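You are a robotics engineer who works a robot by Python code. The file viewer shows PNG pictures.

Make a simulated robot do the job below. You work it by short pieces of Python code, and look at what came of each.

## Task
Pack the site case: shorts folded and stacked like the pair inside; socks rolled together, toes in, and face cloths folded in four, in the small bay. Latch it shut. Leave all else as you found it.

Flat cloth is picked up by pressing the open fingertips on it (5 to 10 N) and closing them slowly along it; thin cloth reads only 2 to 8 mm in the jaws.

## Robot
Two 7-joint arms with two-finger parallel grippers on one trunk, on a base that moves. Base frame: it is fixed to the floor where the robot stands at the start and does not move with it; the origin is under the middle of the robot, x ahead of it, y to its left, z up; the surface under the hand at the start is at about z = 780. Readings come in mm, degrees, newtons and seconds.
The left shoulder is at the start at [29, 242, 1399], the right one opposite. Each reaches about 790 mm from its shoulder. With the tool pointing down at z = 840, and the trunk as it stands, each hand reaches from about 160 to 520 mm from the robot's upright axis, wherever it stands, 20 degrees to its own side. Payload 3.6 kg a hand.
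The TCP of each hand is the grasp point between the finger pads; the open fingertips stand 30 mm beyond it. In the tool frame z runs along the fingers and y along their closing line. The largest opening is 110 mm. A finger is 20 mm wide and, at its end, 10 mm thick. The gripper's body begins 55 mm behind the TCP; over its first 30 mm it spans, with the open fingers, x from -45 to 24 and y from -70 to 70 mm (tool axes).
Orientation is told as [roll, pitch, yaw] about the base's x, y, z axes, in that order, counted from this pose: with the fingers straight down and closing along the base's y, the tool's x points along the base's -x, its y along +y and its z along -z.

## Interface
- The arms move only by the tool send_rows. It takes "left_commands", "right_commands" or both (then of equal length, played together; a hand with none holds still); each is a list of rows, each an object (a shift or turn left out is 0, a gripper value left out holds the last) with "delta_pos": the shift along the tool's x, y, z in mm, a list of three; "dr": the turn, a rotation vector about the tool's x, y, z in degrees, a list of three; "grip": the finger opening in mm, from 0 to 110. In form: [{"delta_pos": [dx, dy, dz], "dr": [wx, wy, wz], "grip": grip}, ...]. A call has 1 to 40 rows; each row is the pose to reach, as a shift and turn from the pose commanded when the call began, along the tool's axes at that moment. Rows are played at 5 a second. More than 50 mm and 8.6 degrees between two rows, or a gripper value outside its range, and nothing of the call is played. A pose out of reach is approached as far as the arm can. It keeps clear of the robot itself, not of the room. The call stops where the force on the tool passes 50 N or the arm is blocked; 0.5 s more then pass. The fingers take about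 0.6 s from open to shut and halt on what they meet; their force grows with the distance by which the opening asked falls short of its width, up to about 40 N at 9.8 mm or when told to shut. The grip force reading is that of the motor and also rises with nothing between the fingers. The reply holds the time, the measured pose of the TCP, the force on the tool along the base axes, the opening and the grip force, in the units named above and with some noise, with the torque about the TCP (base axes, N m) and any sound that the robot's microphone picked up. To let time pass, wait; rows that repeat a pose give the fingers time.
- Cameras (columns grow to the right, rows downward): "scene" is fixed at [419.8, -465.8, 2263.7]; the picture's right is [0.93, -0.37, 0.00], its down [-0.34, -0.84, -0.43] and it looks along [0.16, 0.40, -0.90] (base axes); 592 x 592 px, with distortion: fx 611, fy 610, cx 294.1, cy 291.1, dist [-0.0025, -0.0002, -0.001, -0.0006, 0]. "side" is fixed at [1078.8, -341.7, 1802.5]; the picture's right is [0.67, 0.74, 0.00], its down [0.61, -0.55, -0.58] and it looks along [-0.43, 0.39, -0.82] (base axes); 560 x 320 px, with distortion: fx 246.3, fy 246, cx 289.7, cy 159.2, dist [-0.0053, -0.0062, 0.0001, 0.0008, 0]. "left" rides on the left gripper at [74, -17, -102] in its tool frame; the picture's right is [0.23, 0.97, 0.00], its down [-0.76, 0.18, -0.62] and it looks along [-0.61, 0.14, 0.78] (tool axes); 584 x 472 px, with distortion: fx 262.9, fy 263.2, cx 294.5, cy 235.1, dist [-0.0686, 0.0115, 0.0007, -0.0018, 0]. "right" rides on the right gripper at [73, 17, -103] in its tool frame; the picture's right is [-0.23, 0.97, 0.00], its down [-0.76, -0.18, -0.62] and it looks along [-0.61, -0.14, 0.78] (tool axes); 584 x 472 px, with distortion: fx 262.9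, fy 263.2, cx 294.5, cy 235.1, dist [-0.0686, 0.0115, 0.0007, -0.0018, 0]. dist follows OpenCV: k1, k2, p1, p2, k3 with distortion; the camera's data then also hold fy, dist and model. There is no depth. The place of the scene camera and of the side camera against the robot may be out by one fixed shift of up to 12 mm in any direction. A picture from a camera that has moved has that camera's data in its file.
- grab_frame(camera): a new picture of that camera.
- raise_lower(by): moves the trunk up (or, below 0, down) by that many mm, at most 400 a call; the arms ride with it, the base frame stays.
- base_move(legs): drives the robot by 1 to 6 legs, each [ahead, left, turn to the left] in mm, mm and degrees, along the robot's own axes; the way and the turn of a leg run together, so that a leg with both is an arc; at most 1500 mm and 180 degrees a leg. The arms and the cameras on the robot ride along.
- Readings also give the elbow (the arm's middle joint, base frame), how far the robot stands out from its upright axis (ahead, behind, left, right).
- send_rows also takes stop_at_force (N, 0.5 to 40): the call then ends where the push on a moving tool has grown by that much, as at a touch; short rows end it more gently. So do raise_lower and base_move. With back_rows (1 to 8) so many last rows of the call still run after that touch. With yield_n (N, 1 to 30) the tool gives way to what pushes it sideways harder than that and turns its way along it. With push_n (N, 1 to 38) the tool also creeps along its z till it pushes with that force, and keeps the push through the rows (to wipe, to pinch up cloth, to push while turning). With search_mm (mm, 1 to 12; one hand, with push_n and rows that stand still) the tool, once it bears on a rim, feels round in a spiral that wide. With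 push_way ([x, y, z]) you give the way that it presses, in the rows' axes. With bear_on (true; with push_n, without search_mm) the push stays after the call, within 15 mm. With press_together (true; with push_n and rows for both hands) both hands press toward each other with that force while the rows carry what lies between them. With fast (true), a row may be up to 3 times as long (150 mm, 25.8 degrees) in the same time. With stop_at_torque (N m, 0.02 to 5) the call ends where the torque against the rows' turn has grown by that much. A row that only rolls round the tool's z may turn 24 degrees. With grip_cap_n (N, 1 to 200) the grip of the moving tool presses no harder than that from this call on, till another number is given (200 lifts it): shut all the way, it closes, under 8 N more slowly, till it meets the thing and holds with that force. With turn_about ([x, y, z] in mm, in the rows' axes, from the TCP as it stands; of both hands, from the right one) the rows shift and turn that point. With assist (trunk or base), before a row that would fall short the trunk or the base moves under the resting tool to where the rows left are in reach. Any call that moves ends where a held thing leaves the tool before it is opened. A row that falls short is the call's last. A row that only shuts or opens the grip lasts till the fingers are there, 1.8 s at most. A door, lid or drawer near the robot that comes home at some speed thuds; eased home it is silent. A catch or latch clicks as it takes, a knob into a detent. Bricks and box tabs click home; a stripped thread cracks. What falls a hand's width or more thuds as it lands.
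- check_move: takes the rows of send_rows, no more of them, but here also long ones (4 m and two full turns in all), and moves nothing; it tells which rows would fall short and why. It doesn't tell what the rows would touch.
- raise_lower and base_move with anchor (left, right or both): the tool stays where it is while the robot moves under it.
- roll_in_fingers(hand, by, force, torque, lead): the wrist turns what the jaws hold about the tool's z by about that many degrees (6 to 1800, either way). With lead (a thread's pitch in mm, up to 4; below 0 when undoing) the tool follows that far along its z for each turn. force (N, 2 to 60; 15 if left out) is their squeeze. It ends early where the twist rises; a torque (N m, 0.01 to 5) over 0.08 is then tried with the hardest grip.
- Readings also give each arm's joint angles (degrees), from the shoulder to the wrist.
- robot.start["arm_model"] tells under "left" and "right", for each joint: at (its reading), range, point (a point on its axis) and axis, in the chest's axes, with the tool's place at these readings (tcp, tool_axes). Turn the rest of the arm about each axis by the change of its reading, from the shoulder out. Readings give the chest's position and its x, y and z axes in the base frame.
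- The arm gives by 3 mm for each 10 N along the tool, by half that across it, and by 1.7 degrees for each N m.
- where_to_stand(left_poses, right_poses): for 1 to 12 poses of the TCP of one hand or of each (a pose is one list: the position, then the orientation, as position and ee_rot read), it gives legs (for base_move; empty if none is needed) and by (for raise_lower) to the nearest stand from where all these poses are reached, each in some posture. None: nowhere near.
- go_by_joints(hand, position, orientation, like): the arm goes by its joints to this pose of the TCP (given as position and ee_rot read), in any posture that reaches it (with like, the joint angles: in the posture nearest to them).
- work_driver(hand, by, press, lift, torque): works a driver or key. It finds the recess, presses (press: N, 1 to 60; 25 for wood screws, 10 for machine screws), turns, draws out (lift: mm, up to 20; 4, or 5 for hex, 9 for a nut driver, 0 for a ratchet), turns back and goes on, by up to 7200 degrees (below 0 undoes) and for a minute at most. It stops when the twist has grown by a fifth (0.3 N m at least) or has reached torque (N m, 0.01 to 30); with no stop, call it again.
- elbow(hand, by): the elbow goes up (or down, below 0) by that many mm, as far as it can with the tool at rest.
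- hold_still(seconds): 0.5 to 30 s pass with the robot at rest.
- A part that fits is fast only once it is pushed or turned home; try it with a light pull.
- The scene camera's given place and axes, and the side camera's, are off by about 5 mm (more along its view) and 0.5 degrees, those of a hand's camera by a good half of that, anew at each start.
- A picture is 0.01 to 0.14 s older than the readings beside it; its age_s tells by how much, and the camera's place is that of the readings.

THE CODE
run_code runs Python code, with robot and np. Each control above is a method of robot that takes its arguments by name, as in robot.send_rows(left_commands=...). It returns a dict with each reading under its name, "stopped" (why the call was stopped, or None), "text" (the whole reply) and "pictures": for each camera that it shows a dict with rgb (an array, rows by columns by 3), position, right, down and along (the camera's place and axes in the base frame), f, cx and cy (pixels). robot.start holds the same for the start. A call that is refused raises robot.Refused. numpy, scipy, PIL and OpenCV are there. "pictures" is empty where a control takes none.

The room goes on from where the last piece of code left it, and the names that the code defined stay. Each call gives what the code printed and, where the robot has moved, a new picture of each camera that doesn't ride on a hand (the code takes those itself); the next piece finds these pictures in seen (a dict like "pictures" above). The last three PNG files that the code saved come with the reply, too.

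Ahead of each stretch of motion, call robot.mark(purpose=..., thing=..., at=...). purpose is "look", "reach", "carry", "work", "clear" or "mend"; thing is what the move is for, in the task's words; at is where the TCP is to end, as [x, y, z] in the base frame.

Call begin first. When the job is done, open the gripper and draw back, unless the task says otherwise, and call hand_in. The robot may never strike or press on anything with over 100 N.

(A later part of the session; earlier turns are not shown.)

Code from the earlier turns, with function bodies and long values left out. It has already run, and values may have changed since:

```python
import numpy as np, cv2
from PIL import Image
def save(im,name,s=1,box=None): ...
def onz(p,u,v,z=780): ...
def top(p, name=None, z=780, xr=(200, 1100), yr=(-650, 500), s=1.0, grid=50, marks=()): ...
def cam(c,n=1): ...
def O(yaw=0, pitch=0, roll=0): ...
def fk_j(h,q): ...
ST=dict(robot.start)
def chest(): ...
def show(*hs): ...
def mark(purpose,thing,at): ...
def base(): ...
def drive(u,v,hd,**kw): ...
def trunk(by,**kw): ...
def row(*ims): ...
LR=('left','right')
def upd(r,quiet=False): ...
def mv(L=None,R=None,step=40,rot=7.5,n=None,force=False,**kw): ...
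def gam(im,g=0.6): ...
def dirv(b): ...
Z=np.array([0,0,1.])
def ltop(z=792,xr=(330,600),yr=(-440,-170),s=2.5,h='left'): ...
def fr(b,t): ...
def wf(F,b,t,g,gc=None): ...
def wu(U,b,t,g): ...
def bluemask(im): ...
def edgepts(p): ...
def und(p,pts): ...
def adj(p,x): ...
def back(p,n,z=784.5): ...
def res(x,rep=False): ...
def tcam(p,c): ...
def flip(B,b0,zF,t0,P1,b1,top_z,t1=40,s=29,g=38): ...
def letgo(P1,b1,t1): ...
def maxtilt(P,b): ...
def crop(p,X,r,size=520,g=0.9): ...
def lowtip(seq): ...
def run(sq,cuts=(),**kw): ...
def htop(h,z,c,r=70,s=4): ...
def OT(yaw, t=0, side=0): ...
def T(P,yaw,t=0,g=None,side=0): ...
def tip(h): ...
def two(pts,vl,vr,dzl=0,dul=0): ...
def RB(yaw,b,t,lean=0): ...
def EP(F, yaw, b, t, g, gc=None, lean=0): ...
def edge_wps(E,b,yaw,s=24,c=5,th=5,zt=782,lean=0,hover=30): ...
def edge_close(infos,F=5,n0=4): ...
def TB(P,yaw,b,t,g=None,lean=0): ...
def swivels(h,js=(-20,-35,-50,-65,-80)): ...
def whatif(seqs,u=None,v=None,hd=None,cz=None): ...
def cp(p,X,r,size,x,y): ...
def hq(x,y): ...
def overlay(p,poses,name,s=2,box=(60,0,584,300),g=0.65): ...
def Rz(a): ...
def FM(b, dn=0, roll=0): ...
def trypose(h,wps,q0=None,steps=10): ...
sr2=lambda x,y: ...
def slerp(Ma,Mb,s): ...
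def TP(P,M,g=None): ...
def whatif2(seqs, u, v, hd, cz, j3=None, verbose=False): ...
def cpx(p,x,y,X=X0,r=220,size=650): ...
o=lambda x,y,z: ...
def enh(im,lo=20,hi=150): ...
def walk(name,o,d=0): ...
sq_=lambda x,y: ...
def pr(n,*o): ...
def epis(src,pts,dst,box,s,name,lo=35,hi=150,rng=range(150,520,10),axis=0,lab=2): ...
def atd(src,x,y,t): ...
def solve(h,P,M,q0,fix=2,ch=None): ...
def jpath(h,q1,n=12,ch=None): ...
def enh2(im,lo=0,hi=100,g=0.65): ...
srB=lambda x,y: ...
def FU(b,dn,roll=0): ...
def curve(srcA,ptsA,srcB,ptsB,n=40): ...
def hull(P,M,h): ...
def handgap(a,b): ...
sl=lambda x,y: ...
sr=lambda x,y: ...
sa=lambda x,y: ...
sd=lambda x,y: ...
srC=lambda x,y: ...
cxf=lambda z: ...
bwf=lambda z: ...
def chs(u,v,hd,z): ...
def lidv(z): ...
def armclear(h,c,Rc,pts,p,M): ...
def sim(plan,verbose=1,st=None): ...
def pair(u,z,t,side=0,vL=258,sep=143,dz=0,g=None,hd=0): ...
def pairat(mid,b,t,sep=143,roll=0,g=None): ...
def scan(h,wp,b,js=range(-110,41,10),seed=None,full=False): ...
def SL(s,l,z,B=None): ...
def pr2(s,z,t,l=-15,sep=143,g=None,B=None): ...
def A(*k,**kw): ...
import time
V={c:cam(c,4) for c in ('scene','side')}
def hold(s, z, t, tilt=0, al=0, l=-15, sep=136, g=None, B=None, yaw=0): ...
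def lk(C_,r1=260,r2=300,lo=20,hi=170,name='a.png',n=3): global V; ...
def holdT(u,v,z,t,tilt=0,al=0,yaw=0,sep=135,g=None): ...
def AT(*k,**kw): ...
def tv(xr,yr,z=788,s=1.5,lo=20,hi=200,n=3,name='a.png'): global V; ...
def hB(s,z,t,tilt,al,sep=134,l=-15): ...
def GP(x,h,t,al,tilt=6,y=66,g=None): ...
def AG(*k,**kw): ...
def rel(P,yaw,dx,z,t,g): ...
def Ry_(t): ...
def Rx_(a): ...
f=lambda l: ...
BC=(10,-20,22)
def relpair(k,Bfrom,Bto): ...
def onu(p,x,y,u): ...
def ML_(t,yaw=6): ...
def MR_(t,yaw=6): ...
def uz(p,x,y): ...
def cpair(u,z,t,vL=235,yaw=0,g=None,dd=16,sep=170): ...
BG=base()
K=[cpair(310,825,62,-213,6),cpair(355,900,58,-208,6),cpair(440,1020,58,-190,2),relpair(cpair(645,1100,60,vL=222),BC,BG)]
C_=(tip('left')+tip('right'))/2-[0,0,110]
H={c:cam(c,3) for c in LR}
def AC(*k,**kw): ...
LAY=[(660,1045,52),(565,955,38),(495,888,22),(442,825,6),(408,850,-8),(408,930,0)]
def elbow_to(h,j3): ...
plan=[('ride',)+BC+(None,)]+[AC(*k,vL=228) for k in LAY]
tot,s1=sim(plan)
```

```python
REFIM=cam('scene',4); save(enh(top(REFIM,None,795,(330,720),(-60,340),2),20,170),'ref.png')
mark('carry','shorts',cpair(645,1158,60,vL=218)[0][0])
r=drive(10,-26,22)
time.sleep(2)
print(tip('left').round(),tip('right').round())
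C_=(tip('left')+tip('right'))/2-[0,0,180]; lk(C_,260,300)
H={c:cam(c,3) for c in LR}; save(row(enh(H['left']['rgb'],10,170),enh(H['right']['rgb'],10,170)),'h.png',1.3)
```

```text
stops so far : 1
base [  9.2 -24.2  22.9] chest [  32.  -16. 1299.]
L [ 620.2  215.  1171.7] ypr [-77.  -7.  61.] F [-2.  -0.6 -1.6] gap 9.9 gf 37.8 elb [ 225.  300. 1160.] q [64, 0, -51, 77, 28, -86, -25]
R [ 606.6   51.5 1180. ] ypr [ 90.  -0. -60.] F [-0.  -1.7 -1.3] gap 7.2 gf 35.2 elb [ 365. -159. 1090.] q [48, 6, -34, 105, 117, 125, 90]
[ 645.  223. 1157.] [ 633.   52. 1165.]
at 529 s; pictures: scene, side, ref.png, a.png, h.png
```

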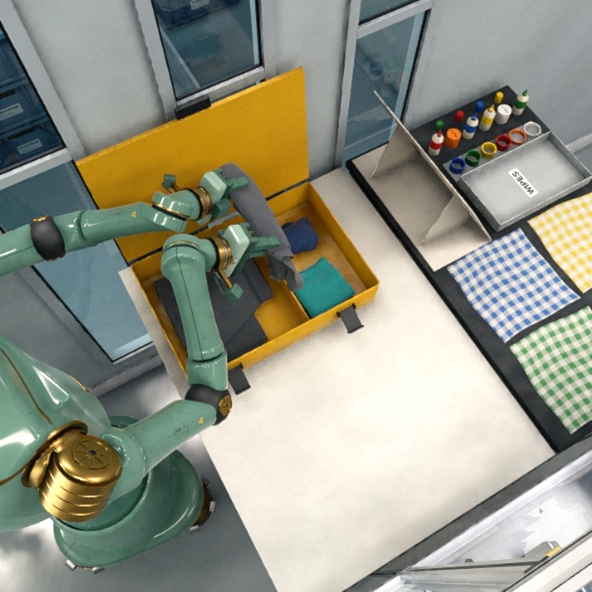

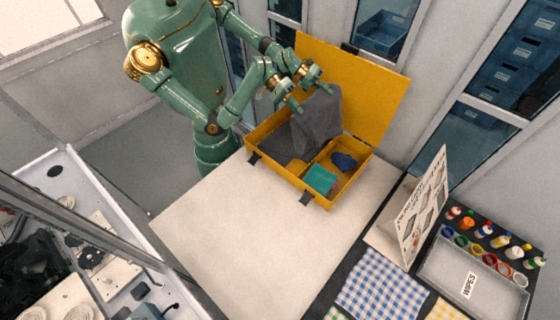

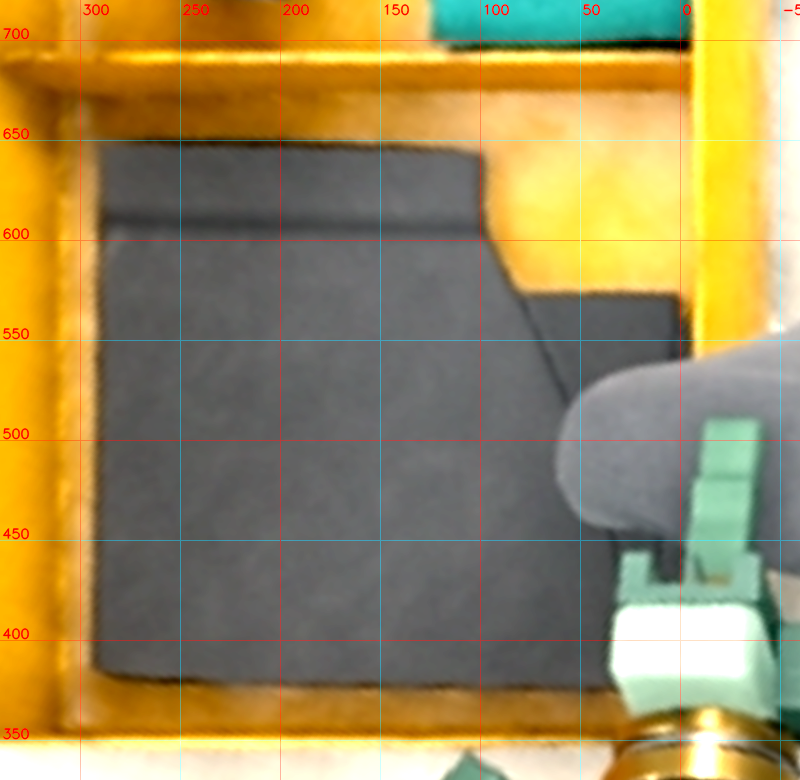

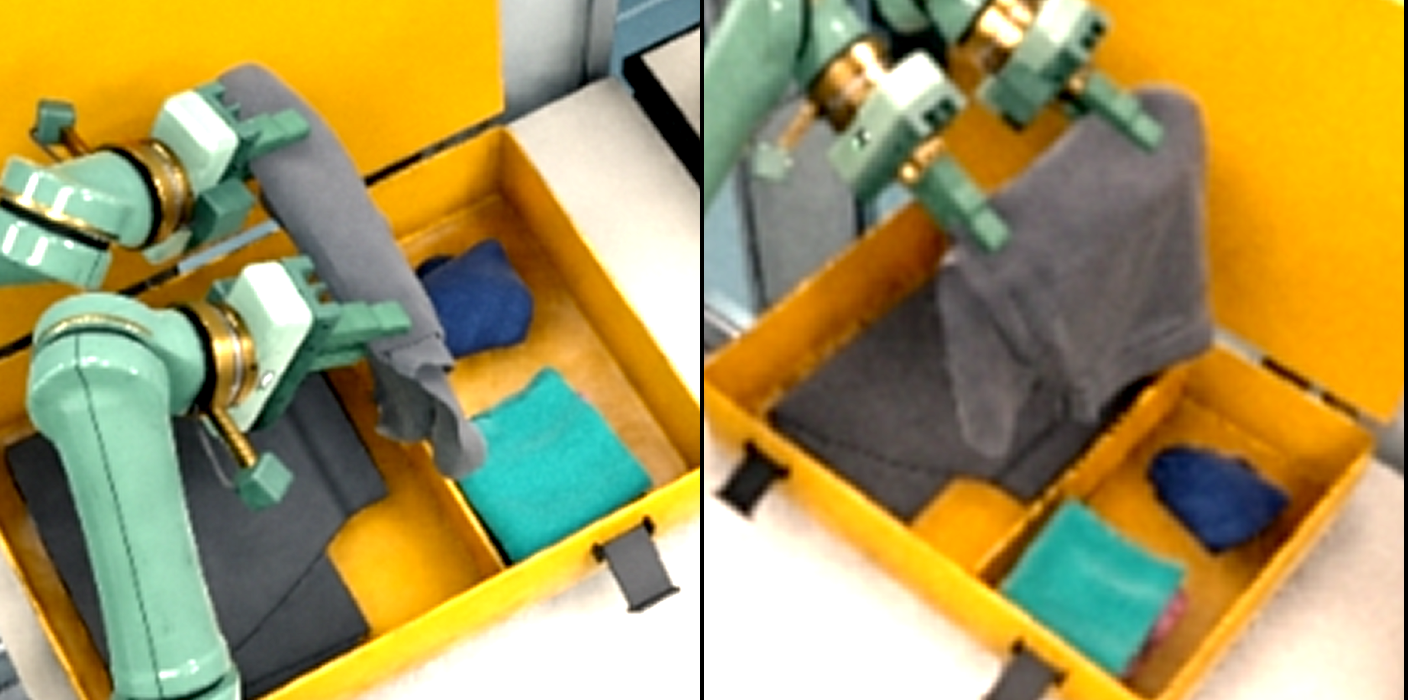

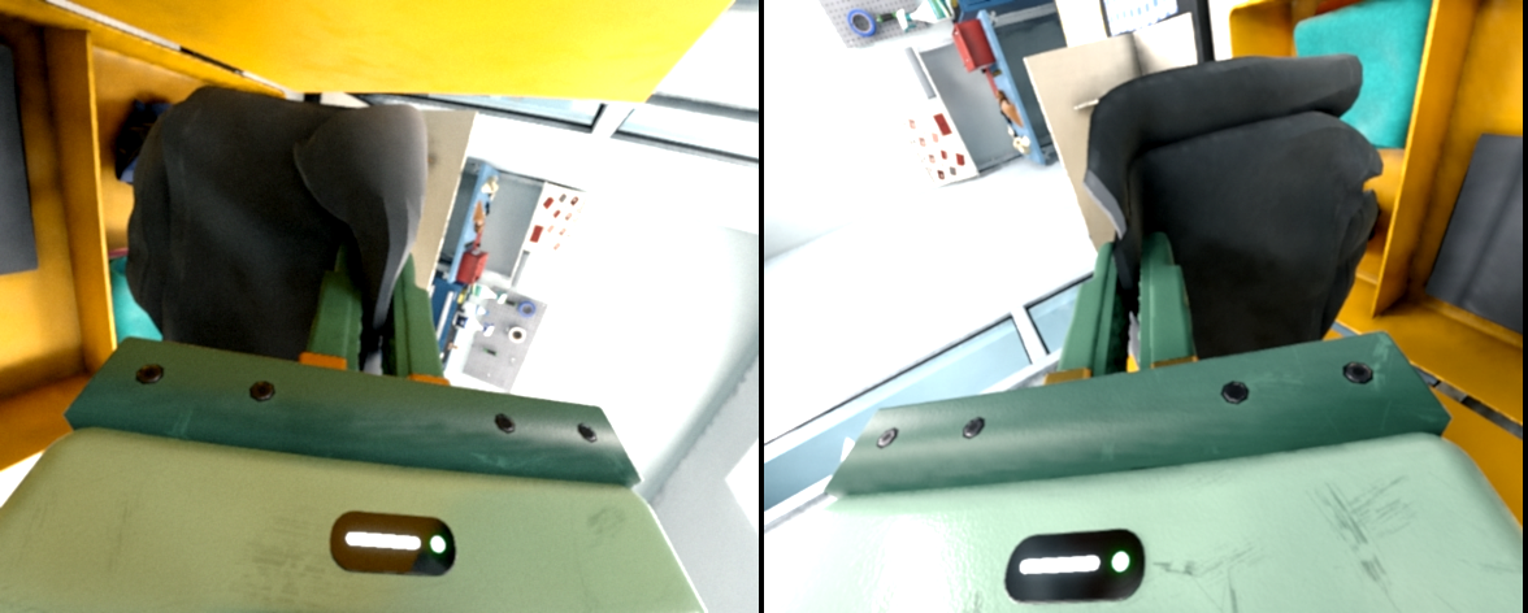

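```python
sd=lambda x,y: cp(V['side'],C_,300,700,x-700,y); scn=lambda x,y: cp(V['scene'],C_,260,700,x,y)
hl=lambda x,y:(H['left'],x/1.3,y/1.3); hr=lambda x,y:(H['right'],(x-764)/1.3,y/1.3)
pr('W1 leg outer corner',sd(990,455),scn(455,478),hr(1358,80))
pr('W1 leg outer corner2',sd(990,455),hr(1358,80))
pr('waist right',sd(1095,420),hr(1378,170))
pr('waist left',sd(1210,345),hl(205,88))
pr('waist left b',sd(1210,345),hl(160,120))
for n_,q_ in (('wl',sd(1210,345)),('wr',sd(1095,420)),('wm',sd(1150,380))): print(n_,[onz(*q_,z).round() for z in (910,930,950)])
for x,y in [(128,230),(135,300),(150,130)]: print('Llow',[onz(*hl(x,y),z).round() for z in (910,930,950)])
for x,y in [(1378,170),(1378,230),(1335,320)]: print('Rlow',[onz(*hr(x,y),z).round() for z in (910,930,950)])
A_=np.array(Image.fromarray(enh(H['left']['rgb'],5,70)).crop((70,40,360,300)).resize((780,700),Image.BICUBIC))
B_=np.array(Image.fromarray(enh(H['right']['rgb'],5,70)).crop((220,20,510,280)).resize((780,700),Image.BICUBIC))
save(row(A_,B_),'a.png')
```

```text
W1 leg outer corner [662.  19. 971.] [[-0.8, 0.5], [0.3, -3.0], [3.7, -2.8]]
W1 leg outer corner2 [663.  22. 973.] [[-0.1, 0.1], [-0.4, 0.7]]
waist right [683. 123. 915.] [[-3.4, 3.1], [-11.7, 16.4]]
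waist left [722. 278. 935.] [[1.1, -0.6], [-4.1, 3.3]]
waist left b [709. 263. 925.] [[-3.4, 1.2], [13.0, -9.3]]
wl [array([711., 293., 910.]), array([718., 276., 930.]), array([726., 259., 950.])]
wr [array([683., 151., 910.]), array([690., 137., 930.]), array([698., 123., 950.])]
wm [array([693., 222., 910.]), array([701., 206., 930.]), array([708., 190., 950.])]
Llow [array([674., 160., 910.]), array([663., 166., 930.]), array([653., 173., 950.])]
Llow [array([676.,  93., 910.]), array([665., 103., 930.]), array([654., 114., 950.])]
Llow [array([696., 242., 910.]), array([683., 243., 930.]), array([671., 244., 950.])]
Rlow [array([675., 103., 910.]), array([664.,  95., 930.]), array([653.,  87., 950.])]
Rlow [array([666., 159., 910.]), array([655., 147., 930.]), array([645., 135., 950.])]
Rlow [array([696., 295., 910.]), array([683., 274., 930.]), array([671., 253., 950.])]
at 529 s; pictures: a.png
```

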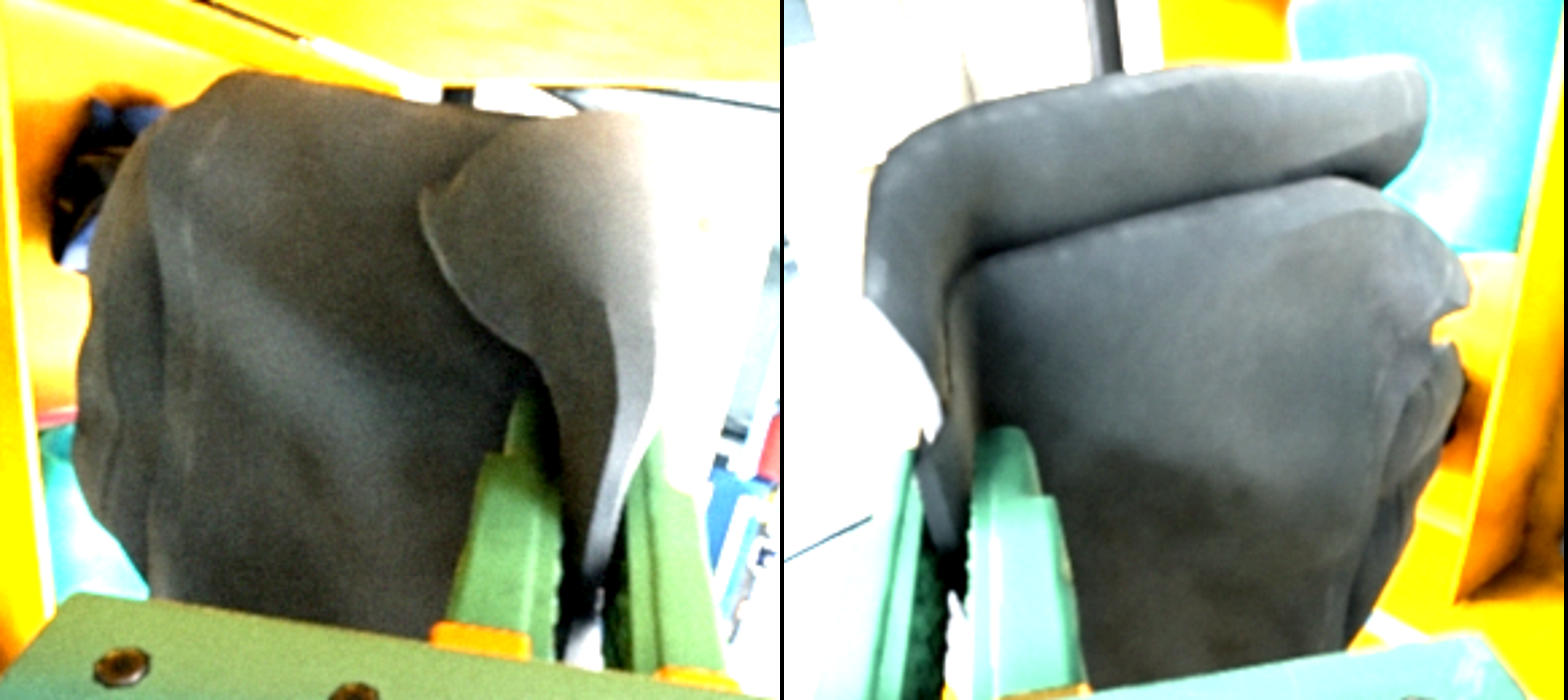

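```python
K=[cpair(620,1088,52,230),cpair(622,1030,50,232),cpair(594,992,45,232)]
mark('carry','shorts',cpair(441,830,7,232)[0][0])
r=mv([k[0] for k in K],[k[1] for k in K],step=18)
C_=np.array([600,150,860]); lk(C_,230,240)
H={c:cam(c,3) for c in LR}; save(row(enh(H['left']['rgb'],5,120),enh(H['right']['rgb'],5,120)),'h.png',1.3)
```

```text
pred left 11 rows; elbow v 302.0 308.0 zmin 1104.0 q [53, 4, -56, 75, 30, -85, -27] err 0 []
  pred right 11 rows; elbow v -171.0 -159.0 zmin 1037.0 q [33, 4, -35, 100, 123, 117, 102] err 0 []
   stops so far : 1
L [ 574.7  223.8 1012.5] ypr [-80. -10.  46.] F [-1.3 -0.7 -1.2] gap 9.5 gf 36.8 elb [ 185.  304. 1103.] q [52, 4, -55, 75, 30, -85, -28]
R [ 562.4   61.6 1025. ] ypr [ 90.  -0. -45.] F [ 0.1 -1.3 -1.1] gap 7.2 gf 34.5 elb [ 305. -172. 1038.] q [33, 4, -35, 100, 123, 117, 102]
at 533 s; pictures: scene, side, a.png, h.png
```

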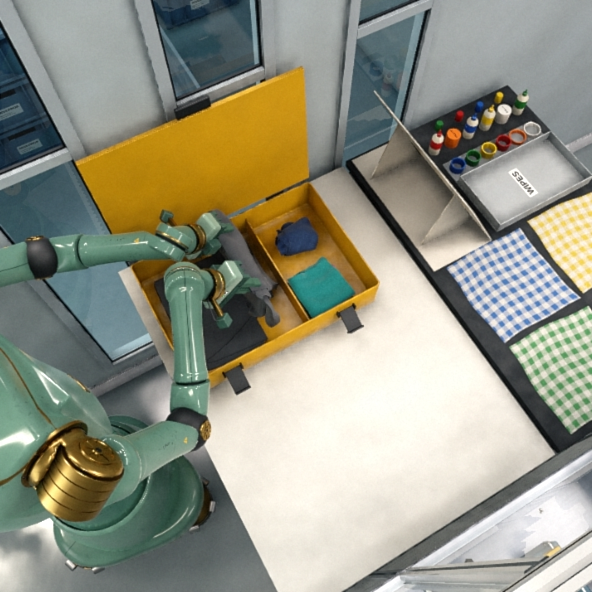

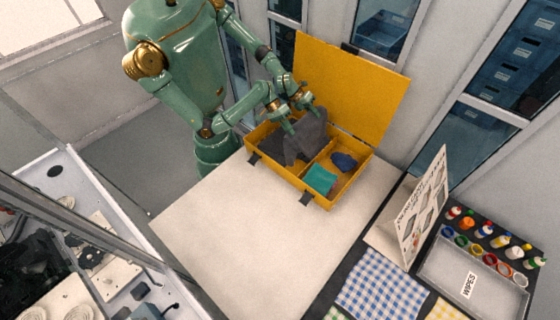

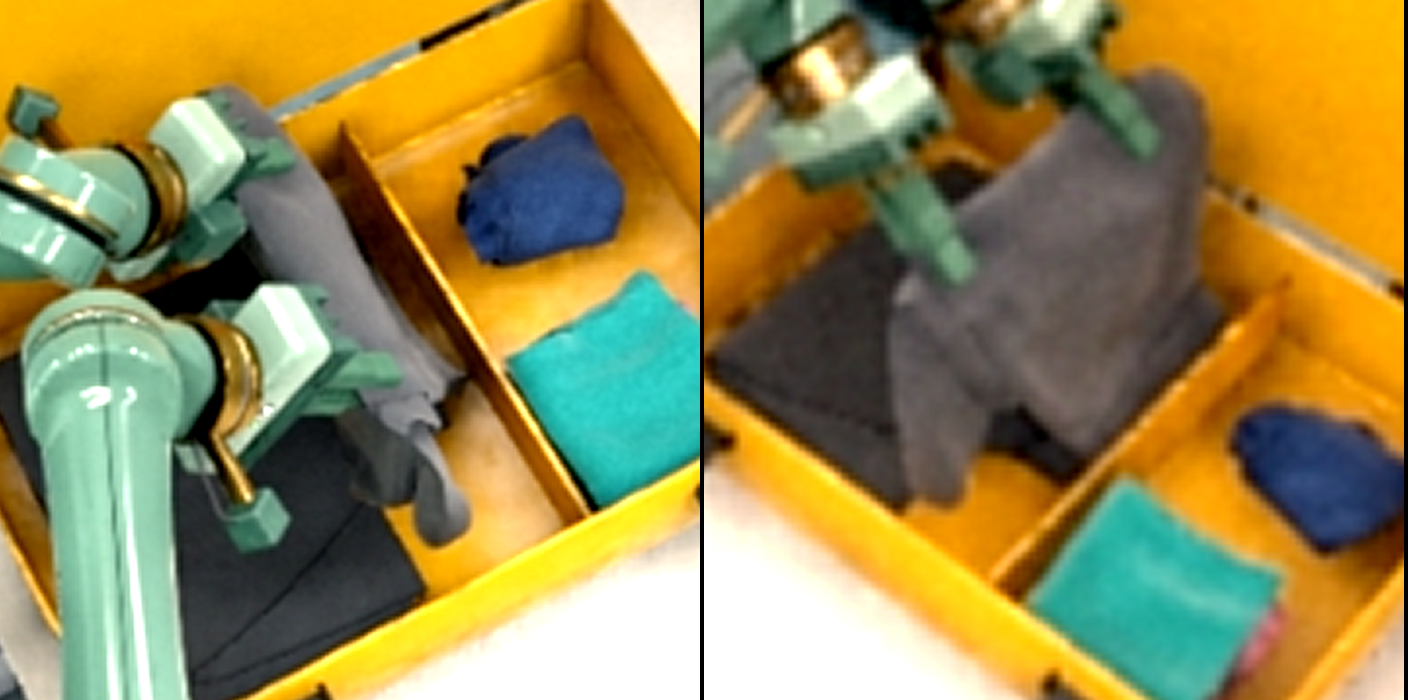

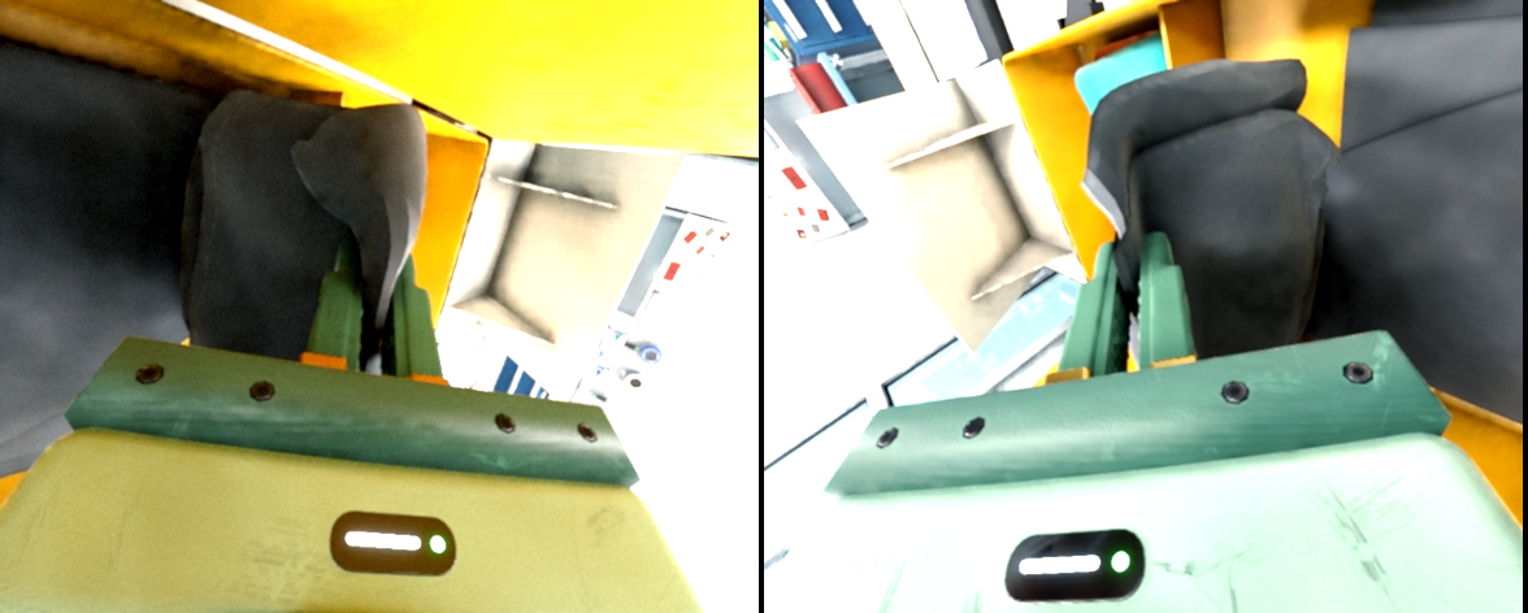

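```python
K=[cpair(556,955,38,232),cpair(500,897,25,232),cpair(466,858,15,232)]
r=mv([k[0] for k in K],[k[1] for k in K],step=16)
print(tip('left').round(),tip('right').round())
tv((330,720),(-60,340),800,1.8,20,170)
H={c:cam(c,3) for c in LR}; save(row(enh(H['left']['rgb'],5,140),enh(H['right']['rgb'],5,140)),'h.png',1.3)
```

```text
pred left 12 rows; elbow v 293.0 307.0 zmin 1059.0 q [41, 5, -53, 75, 47, -108, -28] err 0 []
  pred right 12 rows; elbow v -176.0 -171.0 zmin 1011.0 q [23, 1, -34, 95, 133, 128, 99] err 0 []
   stops so far : 1
L [459.  223.9 886.2] ypr [-86. -14.  16.] F [-0.3 -1.  -0.2] gap 9.1 gf 36.1 elb [ 145.  294. 1061.] q [41, 5, -54, 75, 47, -108, -28]
R [455.   62.1 903.1] ypr [ 90.  -0. -15.] F [ 0.3 -0.7  0.1] gap 7.2 gf 33.9 elb [ 255. -173. 1012.] q [23, 1, -34, 95, 133, 128, 99]
[467. 231. 858.] [463.  62. 874.]
at 536 s; pictures: scene, side, a.png, h.png
```

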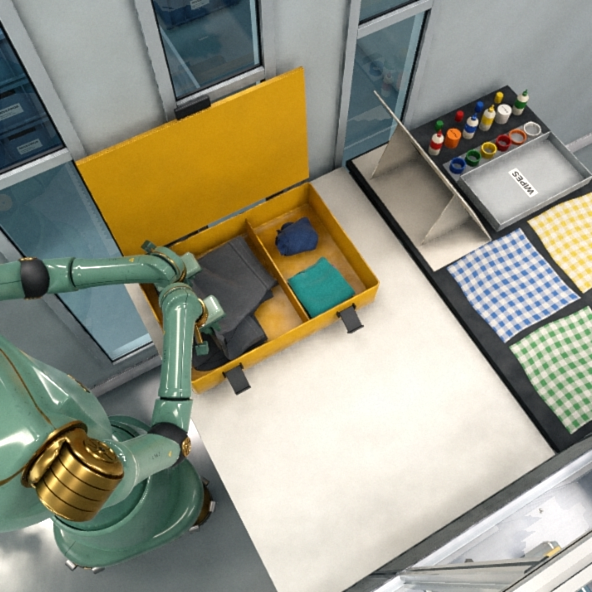

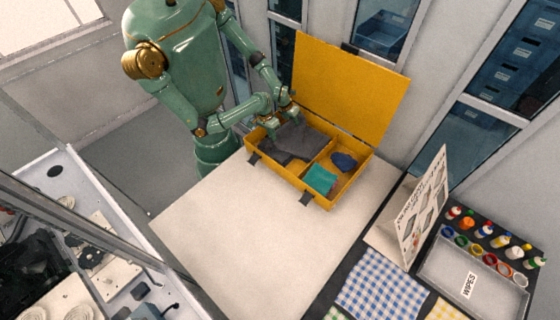

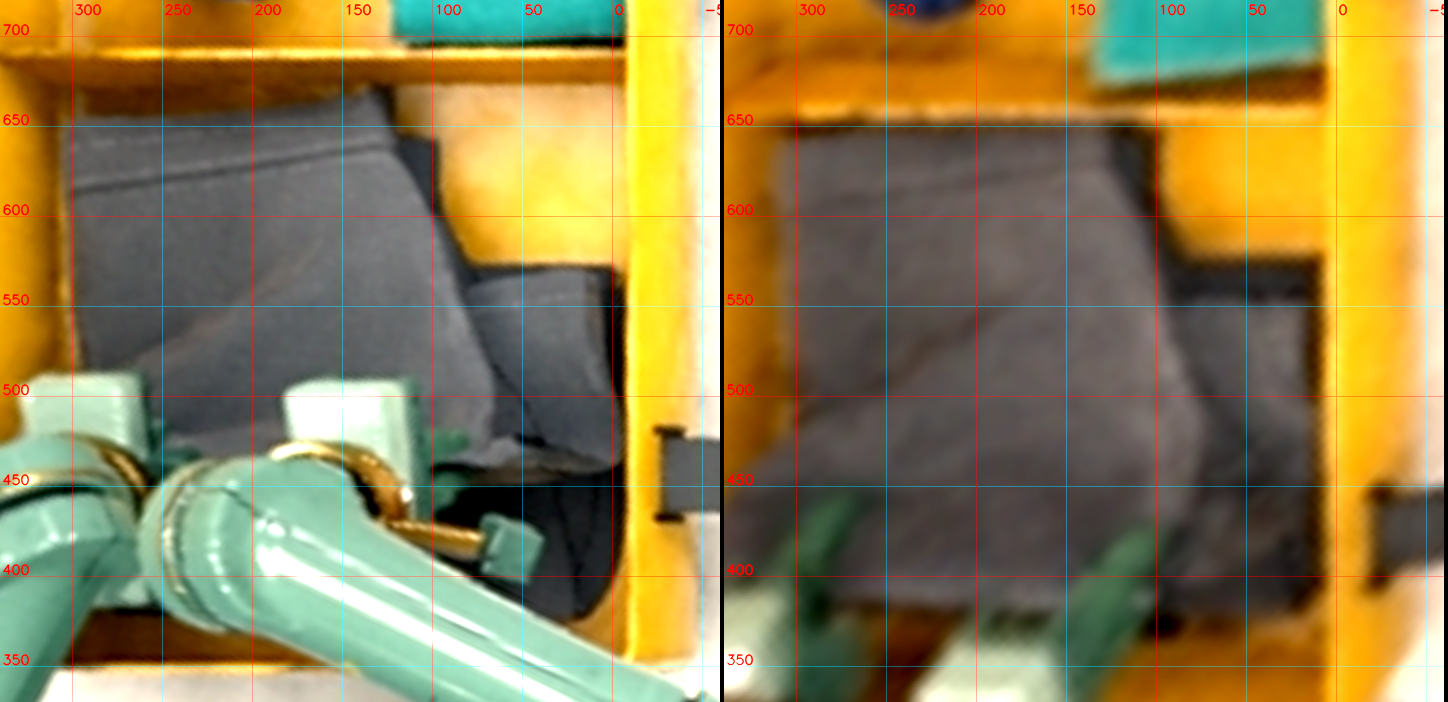

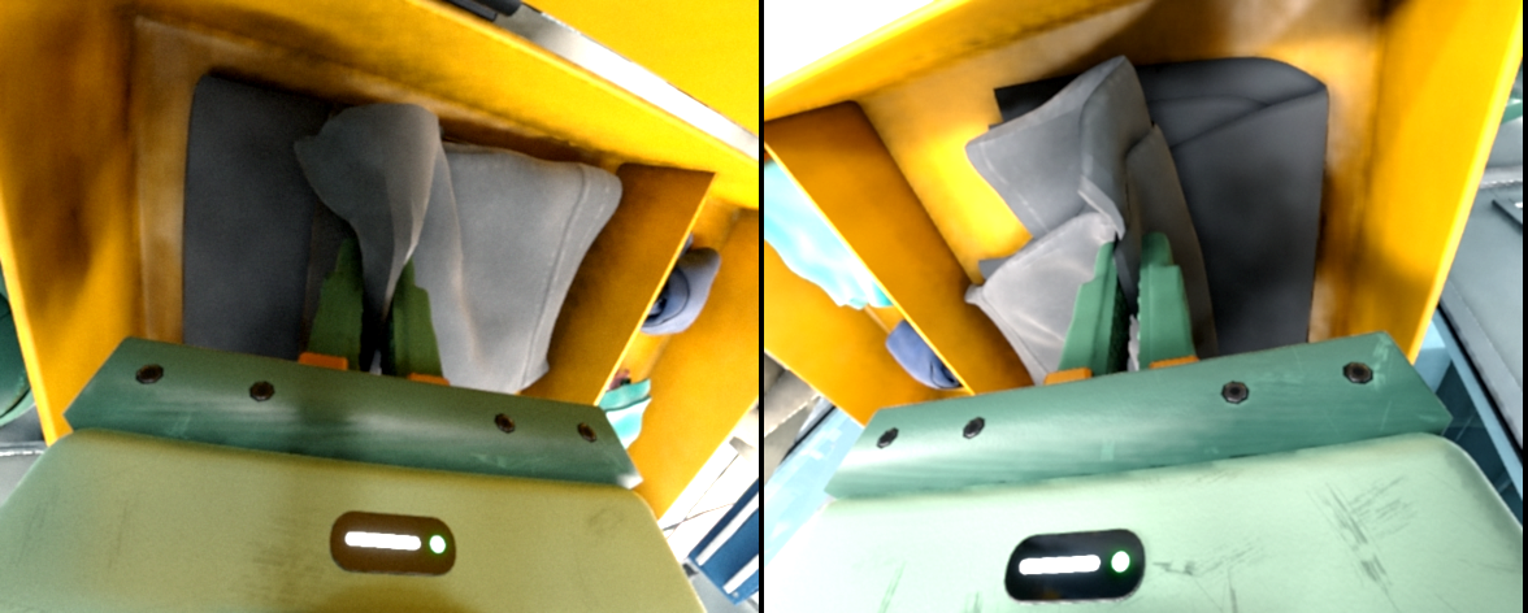

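```python
def WL(u,v,z,t,g=None): return TP([u,v,z],Ry_(t)@Rx_(14)@O(-90),g)
def WR(u,v,z,t,g=None): return TP([u,v,z],Ry_(t)@O(90),g)
Lw=[WL(446,231,842,10),WL(432,230,830,5)]; Rw=[WR(432,61,850,10),WR(416,60,832,5)]
r=mv(Lw,Rw,n=[3,3])
print(tip('left').round(),tip('right').round())
tv((330,720),(-60,340),805,1.8,20,170)
H={c:cam(c,3) for c in LR}; save(row(enh(H['left']['rgb'],5,160),enh(H['right']['rgb'],5,160)),'h.png',1.3)
```

```text
pred left 6 rows; elbow v 283.0 293.0 zmin 1056.0 q [40, 3, -52, 70, 53, -115, -28] err 0 []
  pred right 6 rows; elbow v -175.0 -174.0 zmin 1004.0 q [19, -1, -32, 92, 138, 128, 99] err 0 []
   stops so far : 1
L [430.9 221.5 860.6] ypr [-88. -14.   6.] F [ 0.6 -1.3  2.4] gap 9.1 gf 35.9 elb [ 144.  282. 1057.] q [40, 3, -52, 70, 52, -115, -28]
R [413.8  59.8 862.5] ypr [90.  0. -5.] F [0.5 0.1 1.1] gap 6.8 gf 33.6 elb [ 233. -175. 1004.] q [19, -1, -32, 92, 138, 128, 99]
[434. 229. 832.] [416.  60. 833.]
at 539 s; pictures: scene, side, a.png, h.png
```

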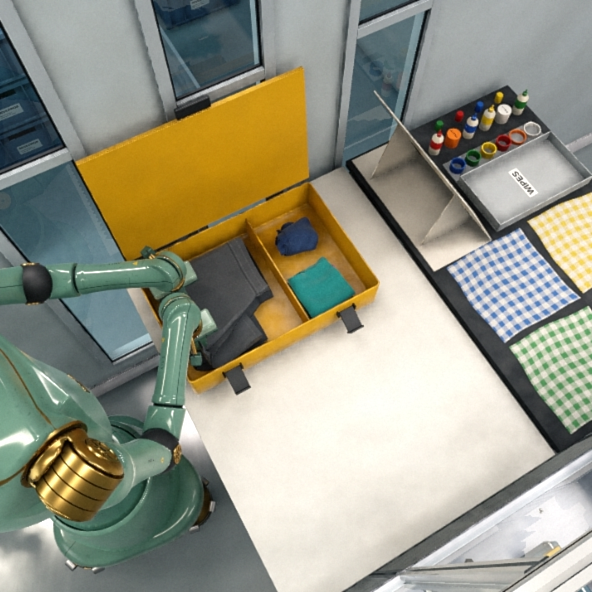

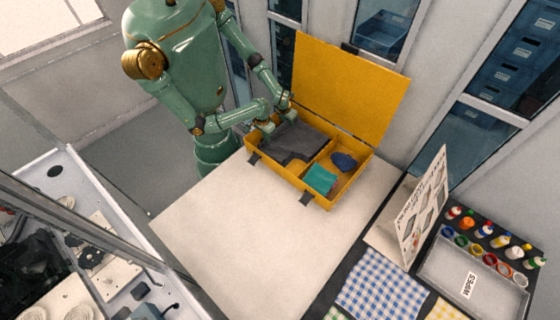

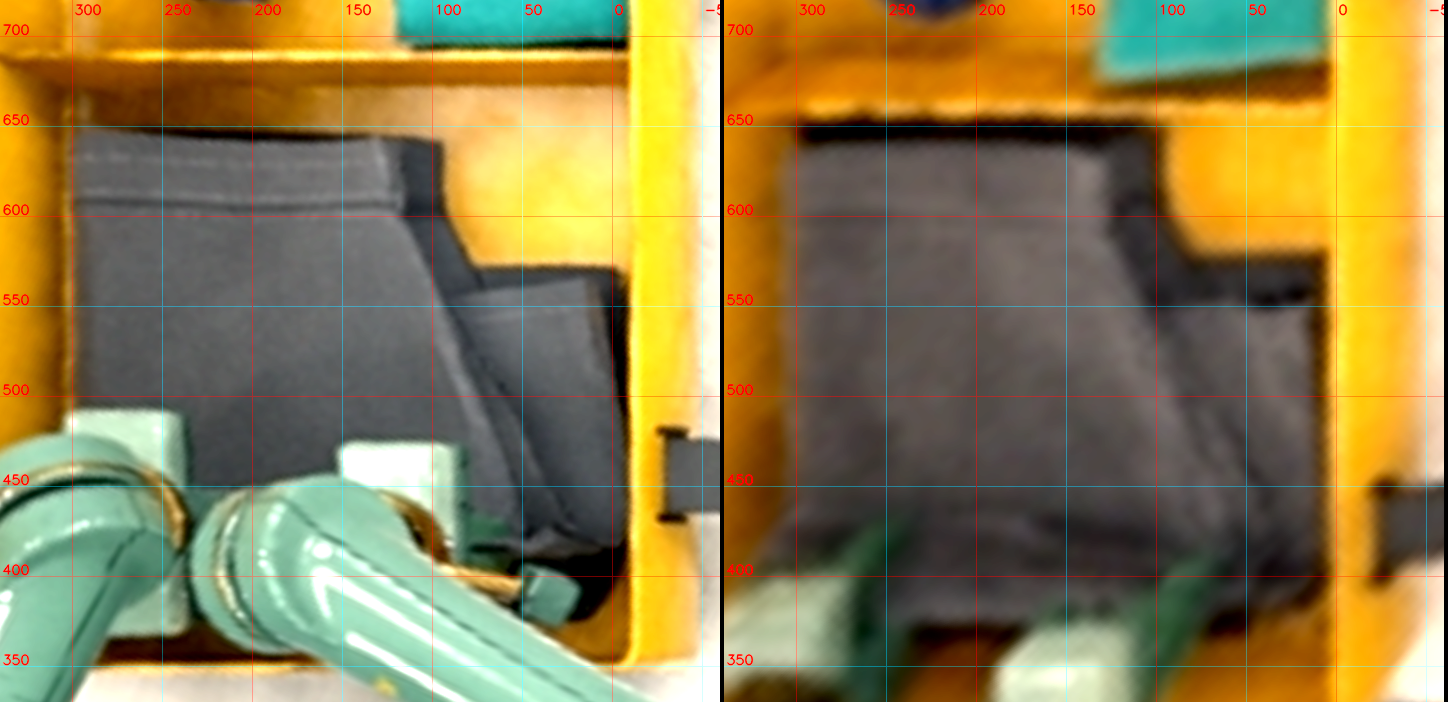

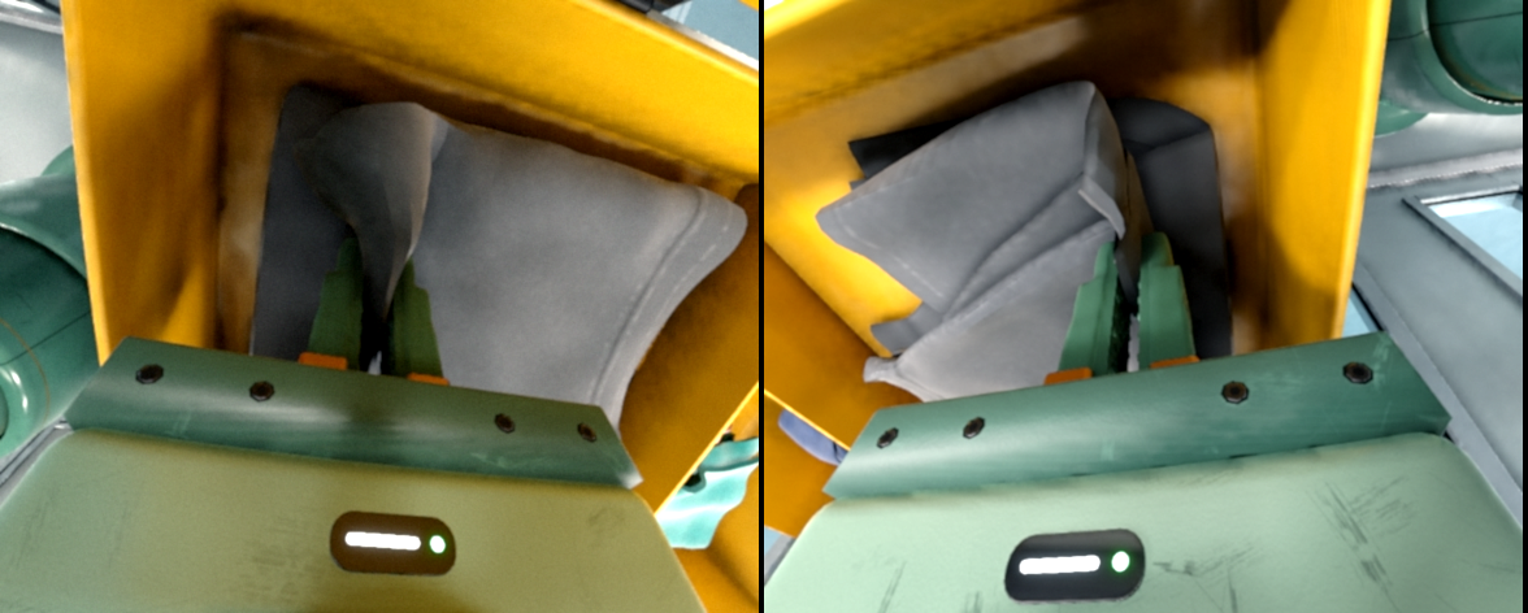

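```python
Lw=[WL(430,229,834,3,32),WL(414,228,848,-2,36),WL(408,226,880,-4,36),WL(425,215,945,8,36)]
Rw=[WR(414,60,835,3,28),WR(403,60,848,-3,30),WR(400,58,880,-5,30),WR(420,45,950,8,30)]
mark('clear','shorts',Lw[-1][0])
r=mv(Lw,Rw,n=[2,2,2,3])
tv((330,720),(-60,340),805,1.8,20,170)
H={c:cam(c,3) for c in LR}; save(row(enh(H['left']['rgb'],5,160),enh(H['right']['rgb'],5,160)),'h.png',1.3)
```

```text
pred left 9 rows; elbow v 262.0 280.0 zmin 1051.0 q [38, -1, -41, 91, 68, -151, -10] err 0 []
  pred right 9 rows; elbow v -212.0 -173.0 zmin 1005.0 q [36, 13, -46, 110, 135, 162, 94] err 0 []
   stops so far : 1
L [421.7 207.1 974.8] ypr [-88. -14.   8.] F [-0.3 -0.5  0. ] gap 36.1 gf 0.0 elb [ 145.  260. 1052.] q [38, -2, -40, 91, 68, -152, -9]
R [416.5  44.7 979.1] ypr [90.  0. -8.] F [ 0.5 -0.8  0.3] gap 31.2 gf 0.1 elb [ 328. -212. 1047.] q [36, 14, -46, 110, 135, 162, 94]
at 541 s; pictures: scene, side, a.png, h.png
```

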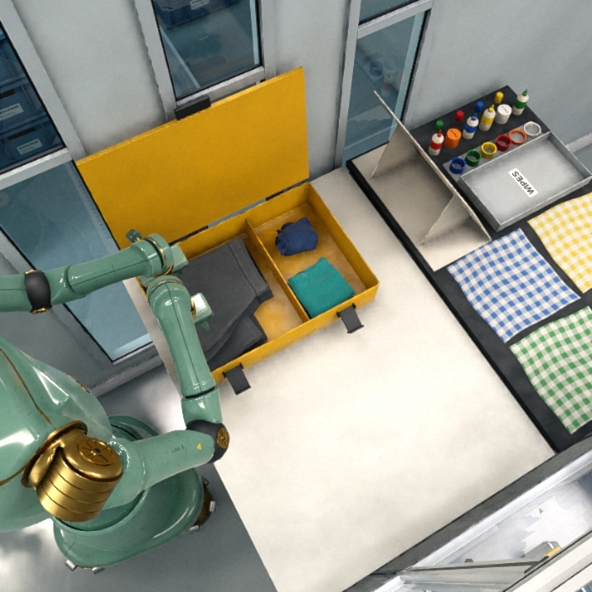

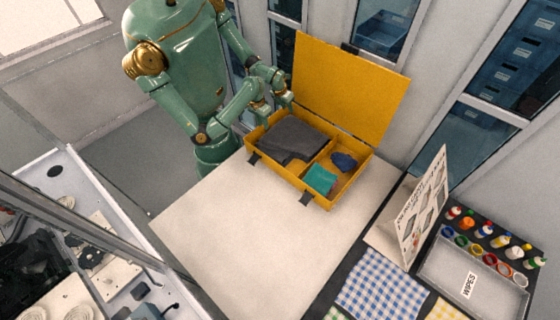

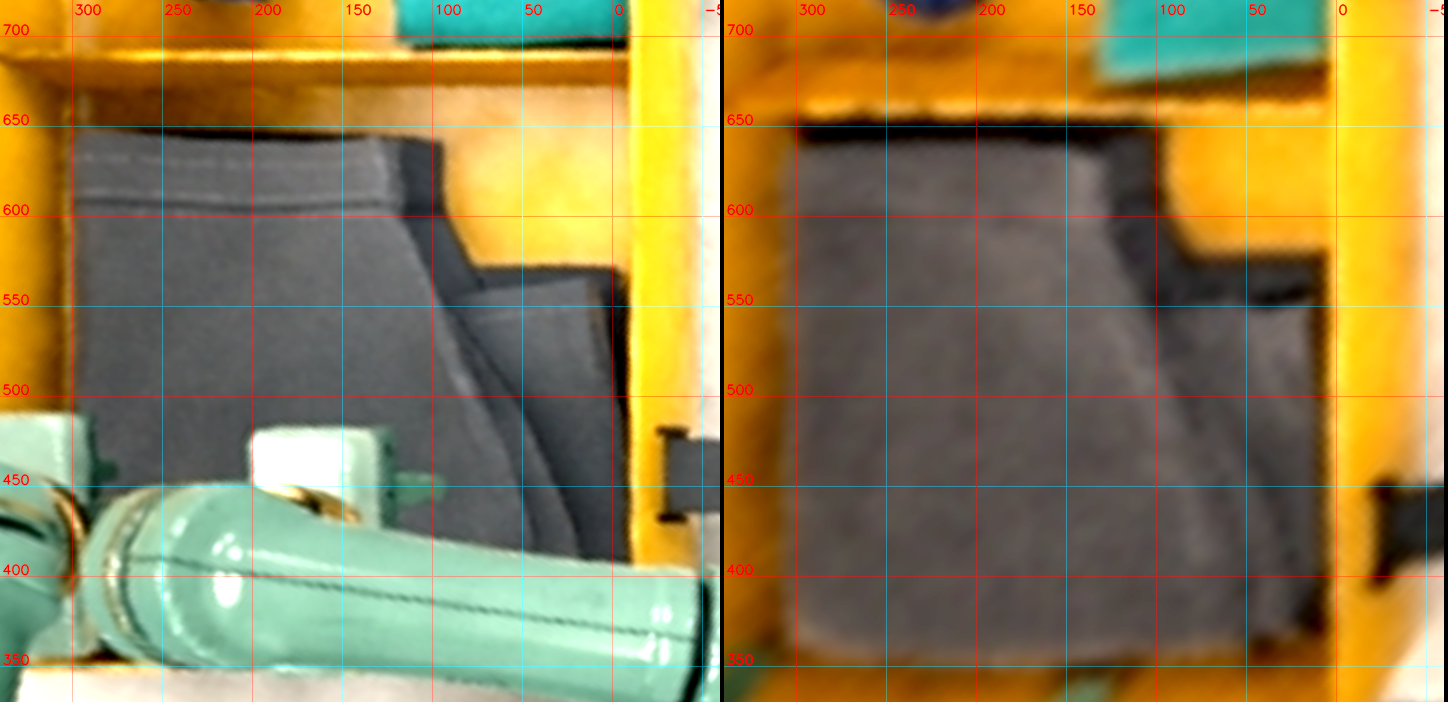

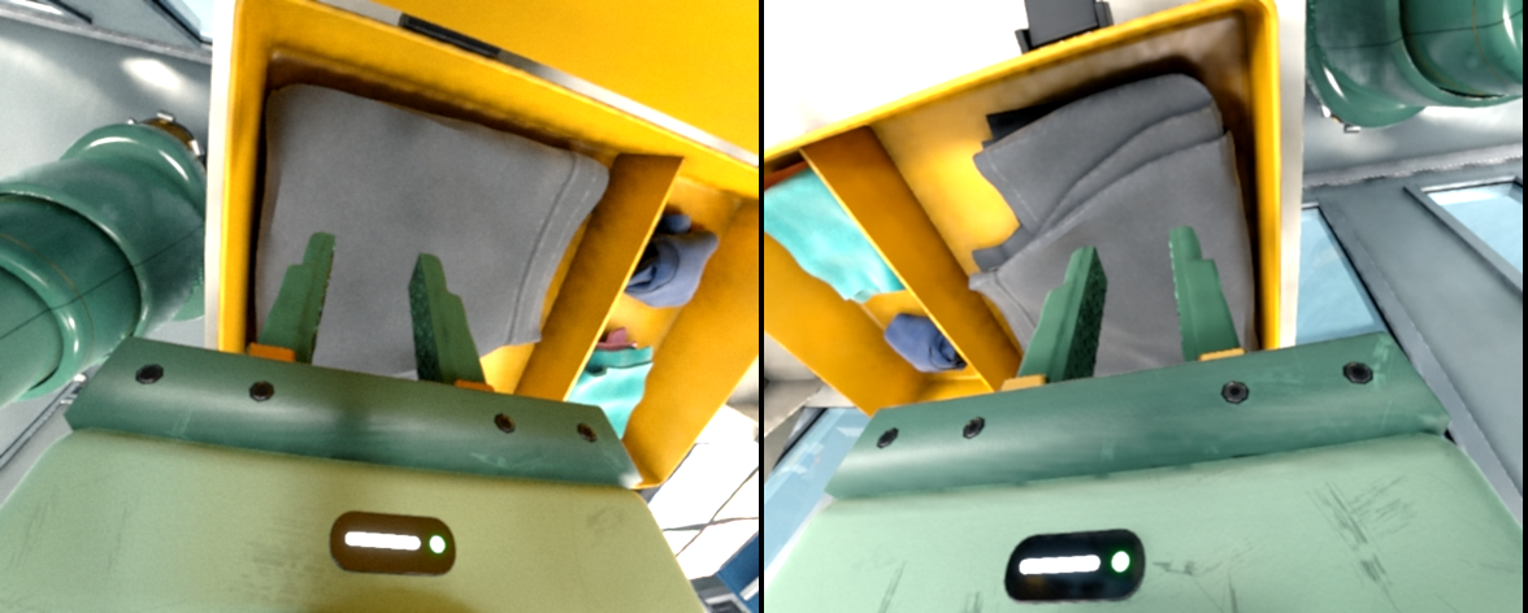

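```python
V={c:cam(c,8) for c in ('scene','side')}
CH=np.array([612,365,1270.])
A_=crop(V['scene'],CH,110,700,0.7); B_=crop(V['side'],CH,110,700,0.7); save(row(A_,B_),'a.png')
CL=np.array([765,-70,835.])
A_=crop(V['scene'],CL,70,700,0.7); B_=crop(V['side'],CL,70,700,0.7); save(row(A_,B_),'b.png')
H={c:cam(c,4) for c in LR}; save(row(gam(H['left']['rgb'],0.7),gam(H['right']['rgb'],0.7)),'h.png',1.3)
```

```text
at 541 s; pictures: a.png, b.png, h.png
```

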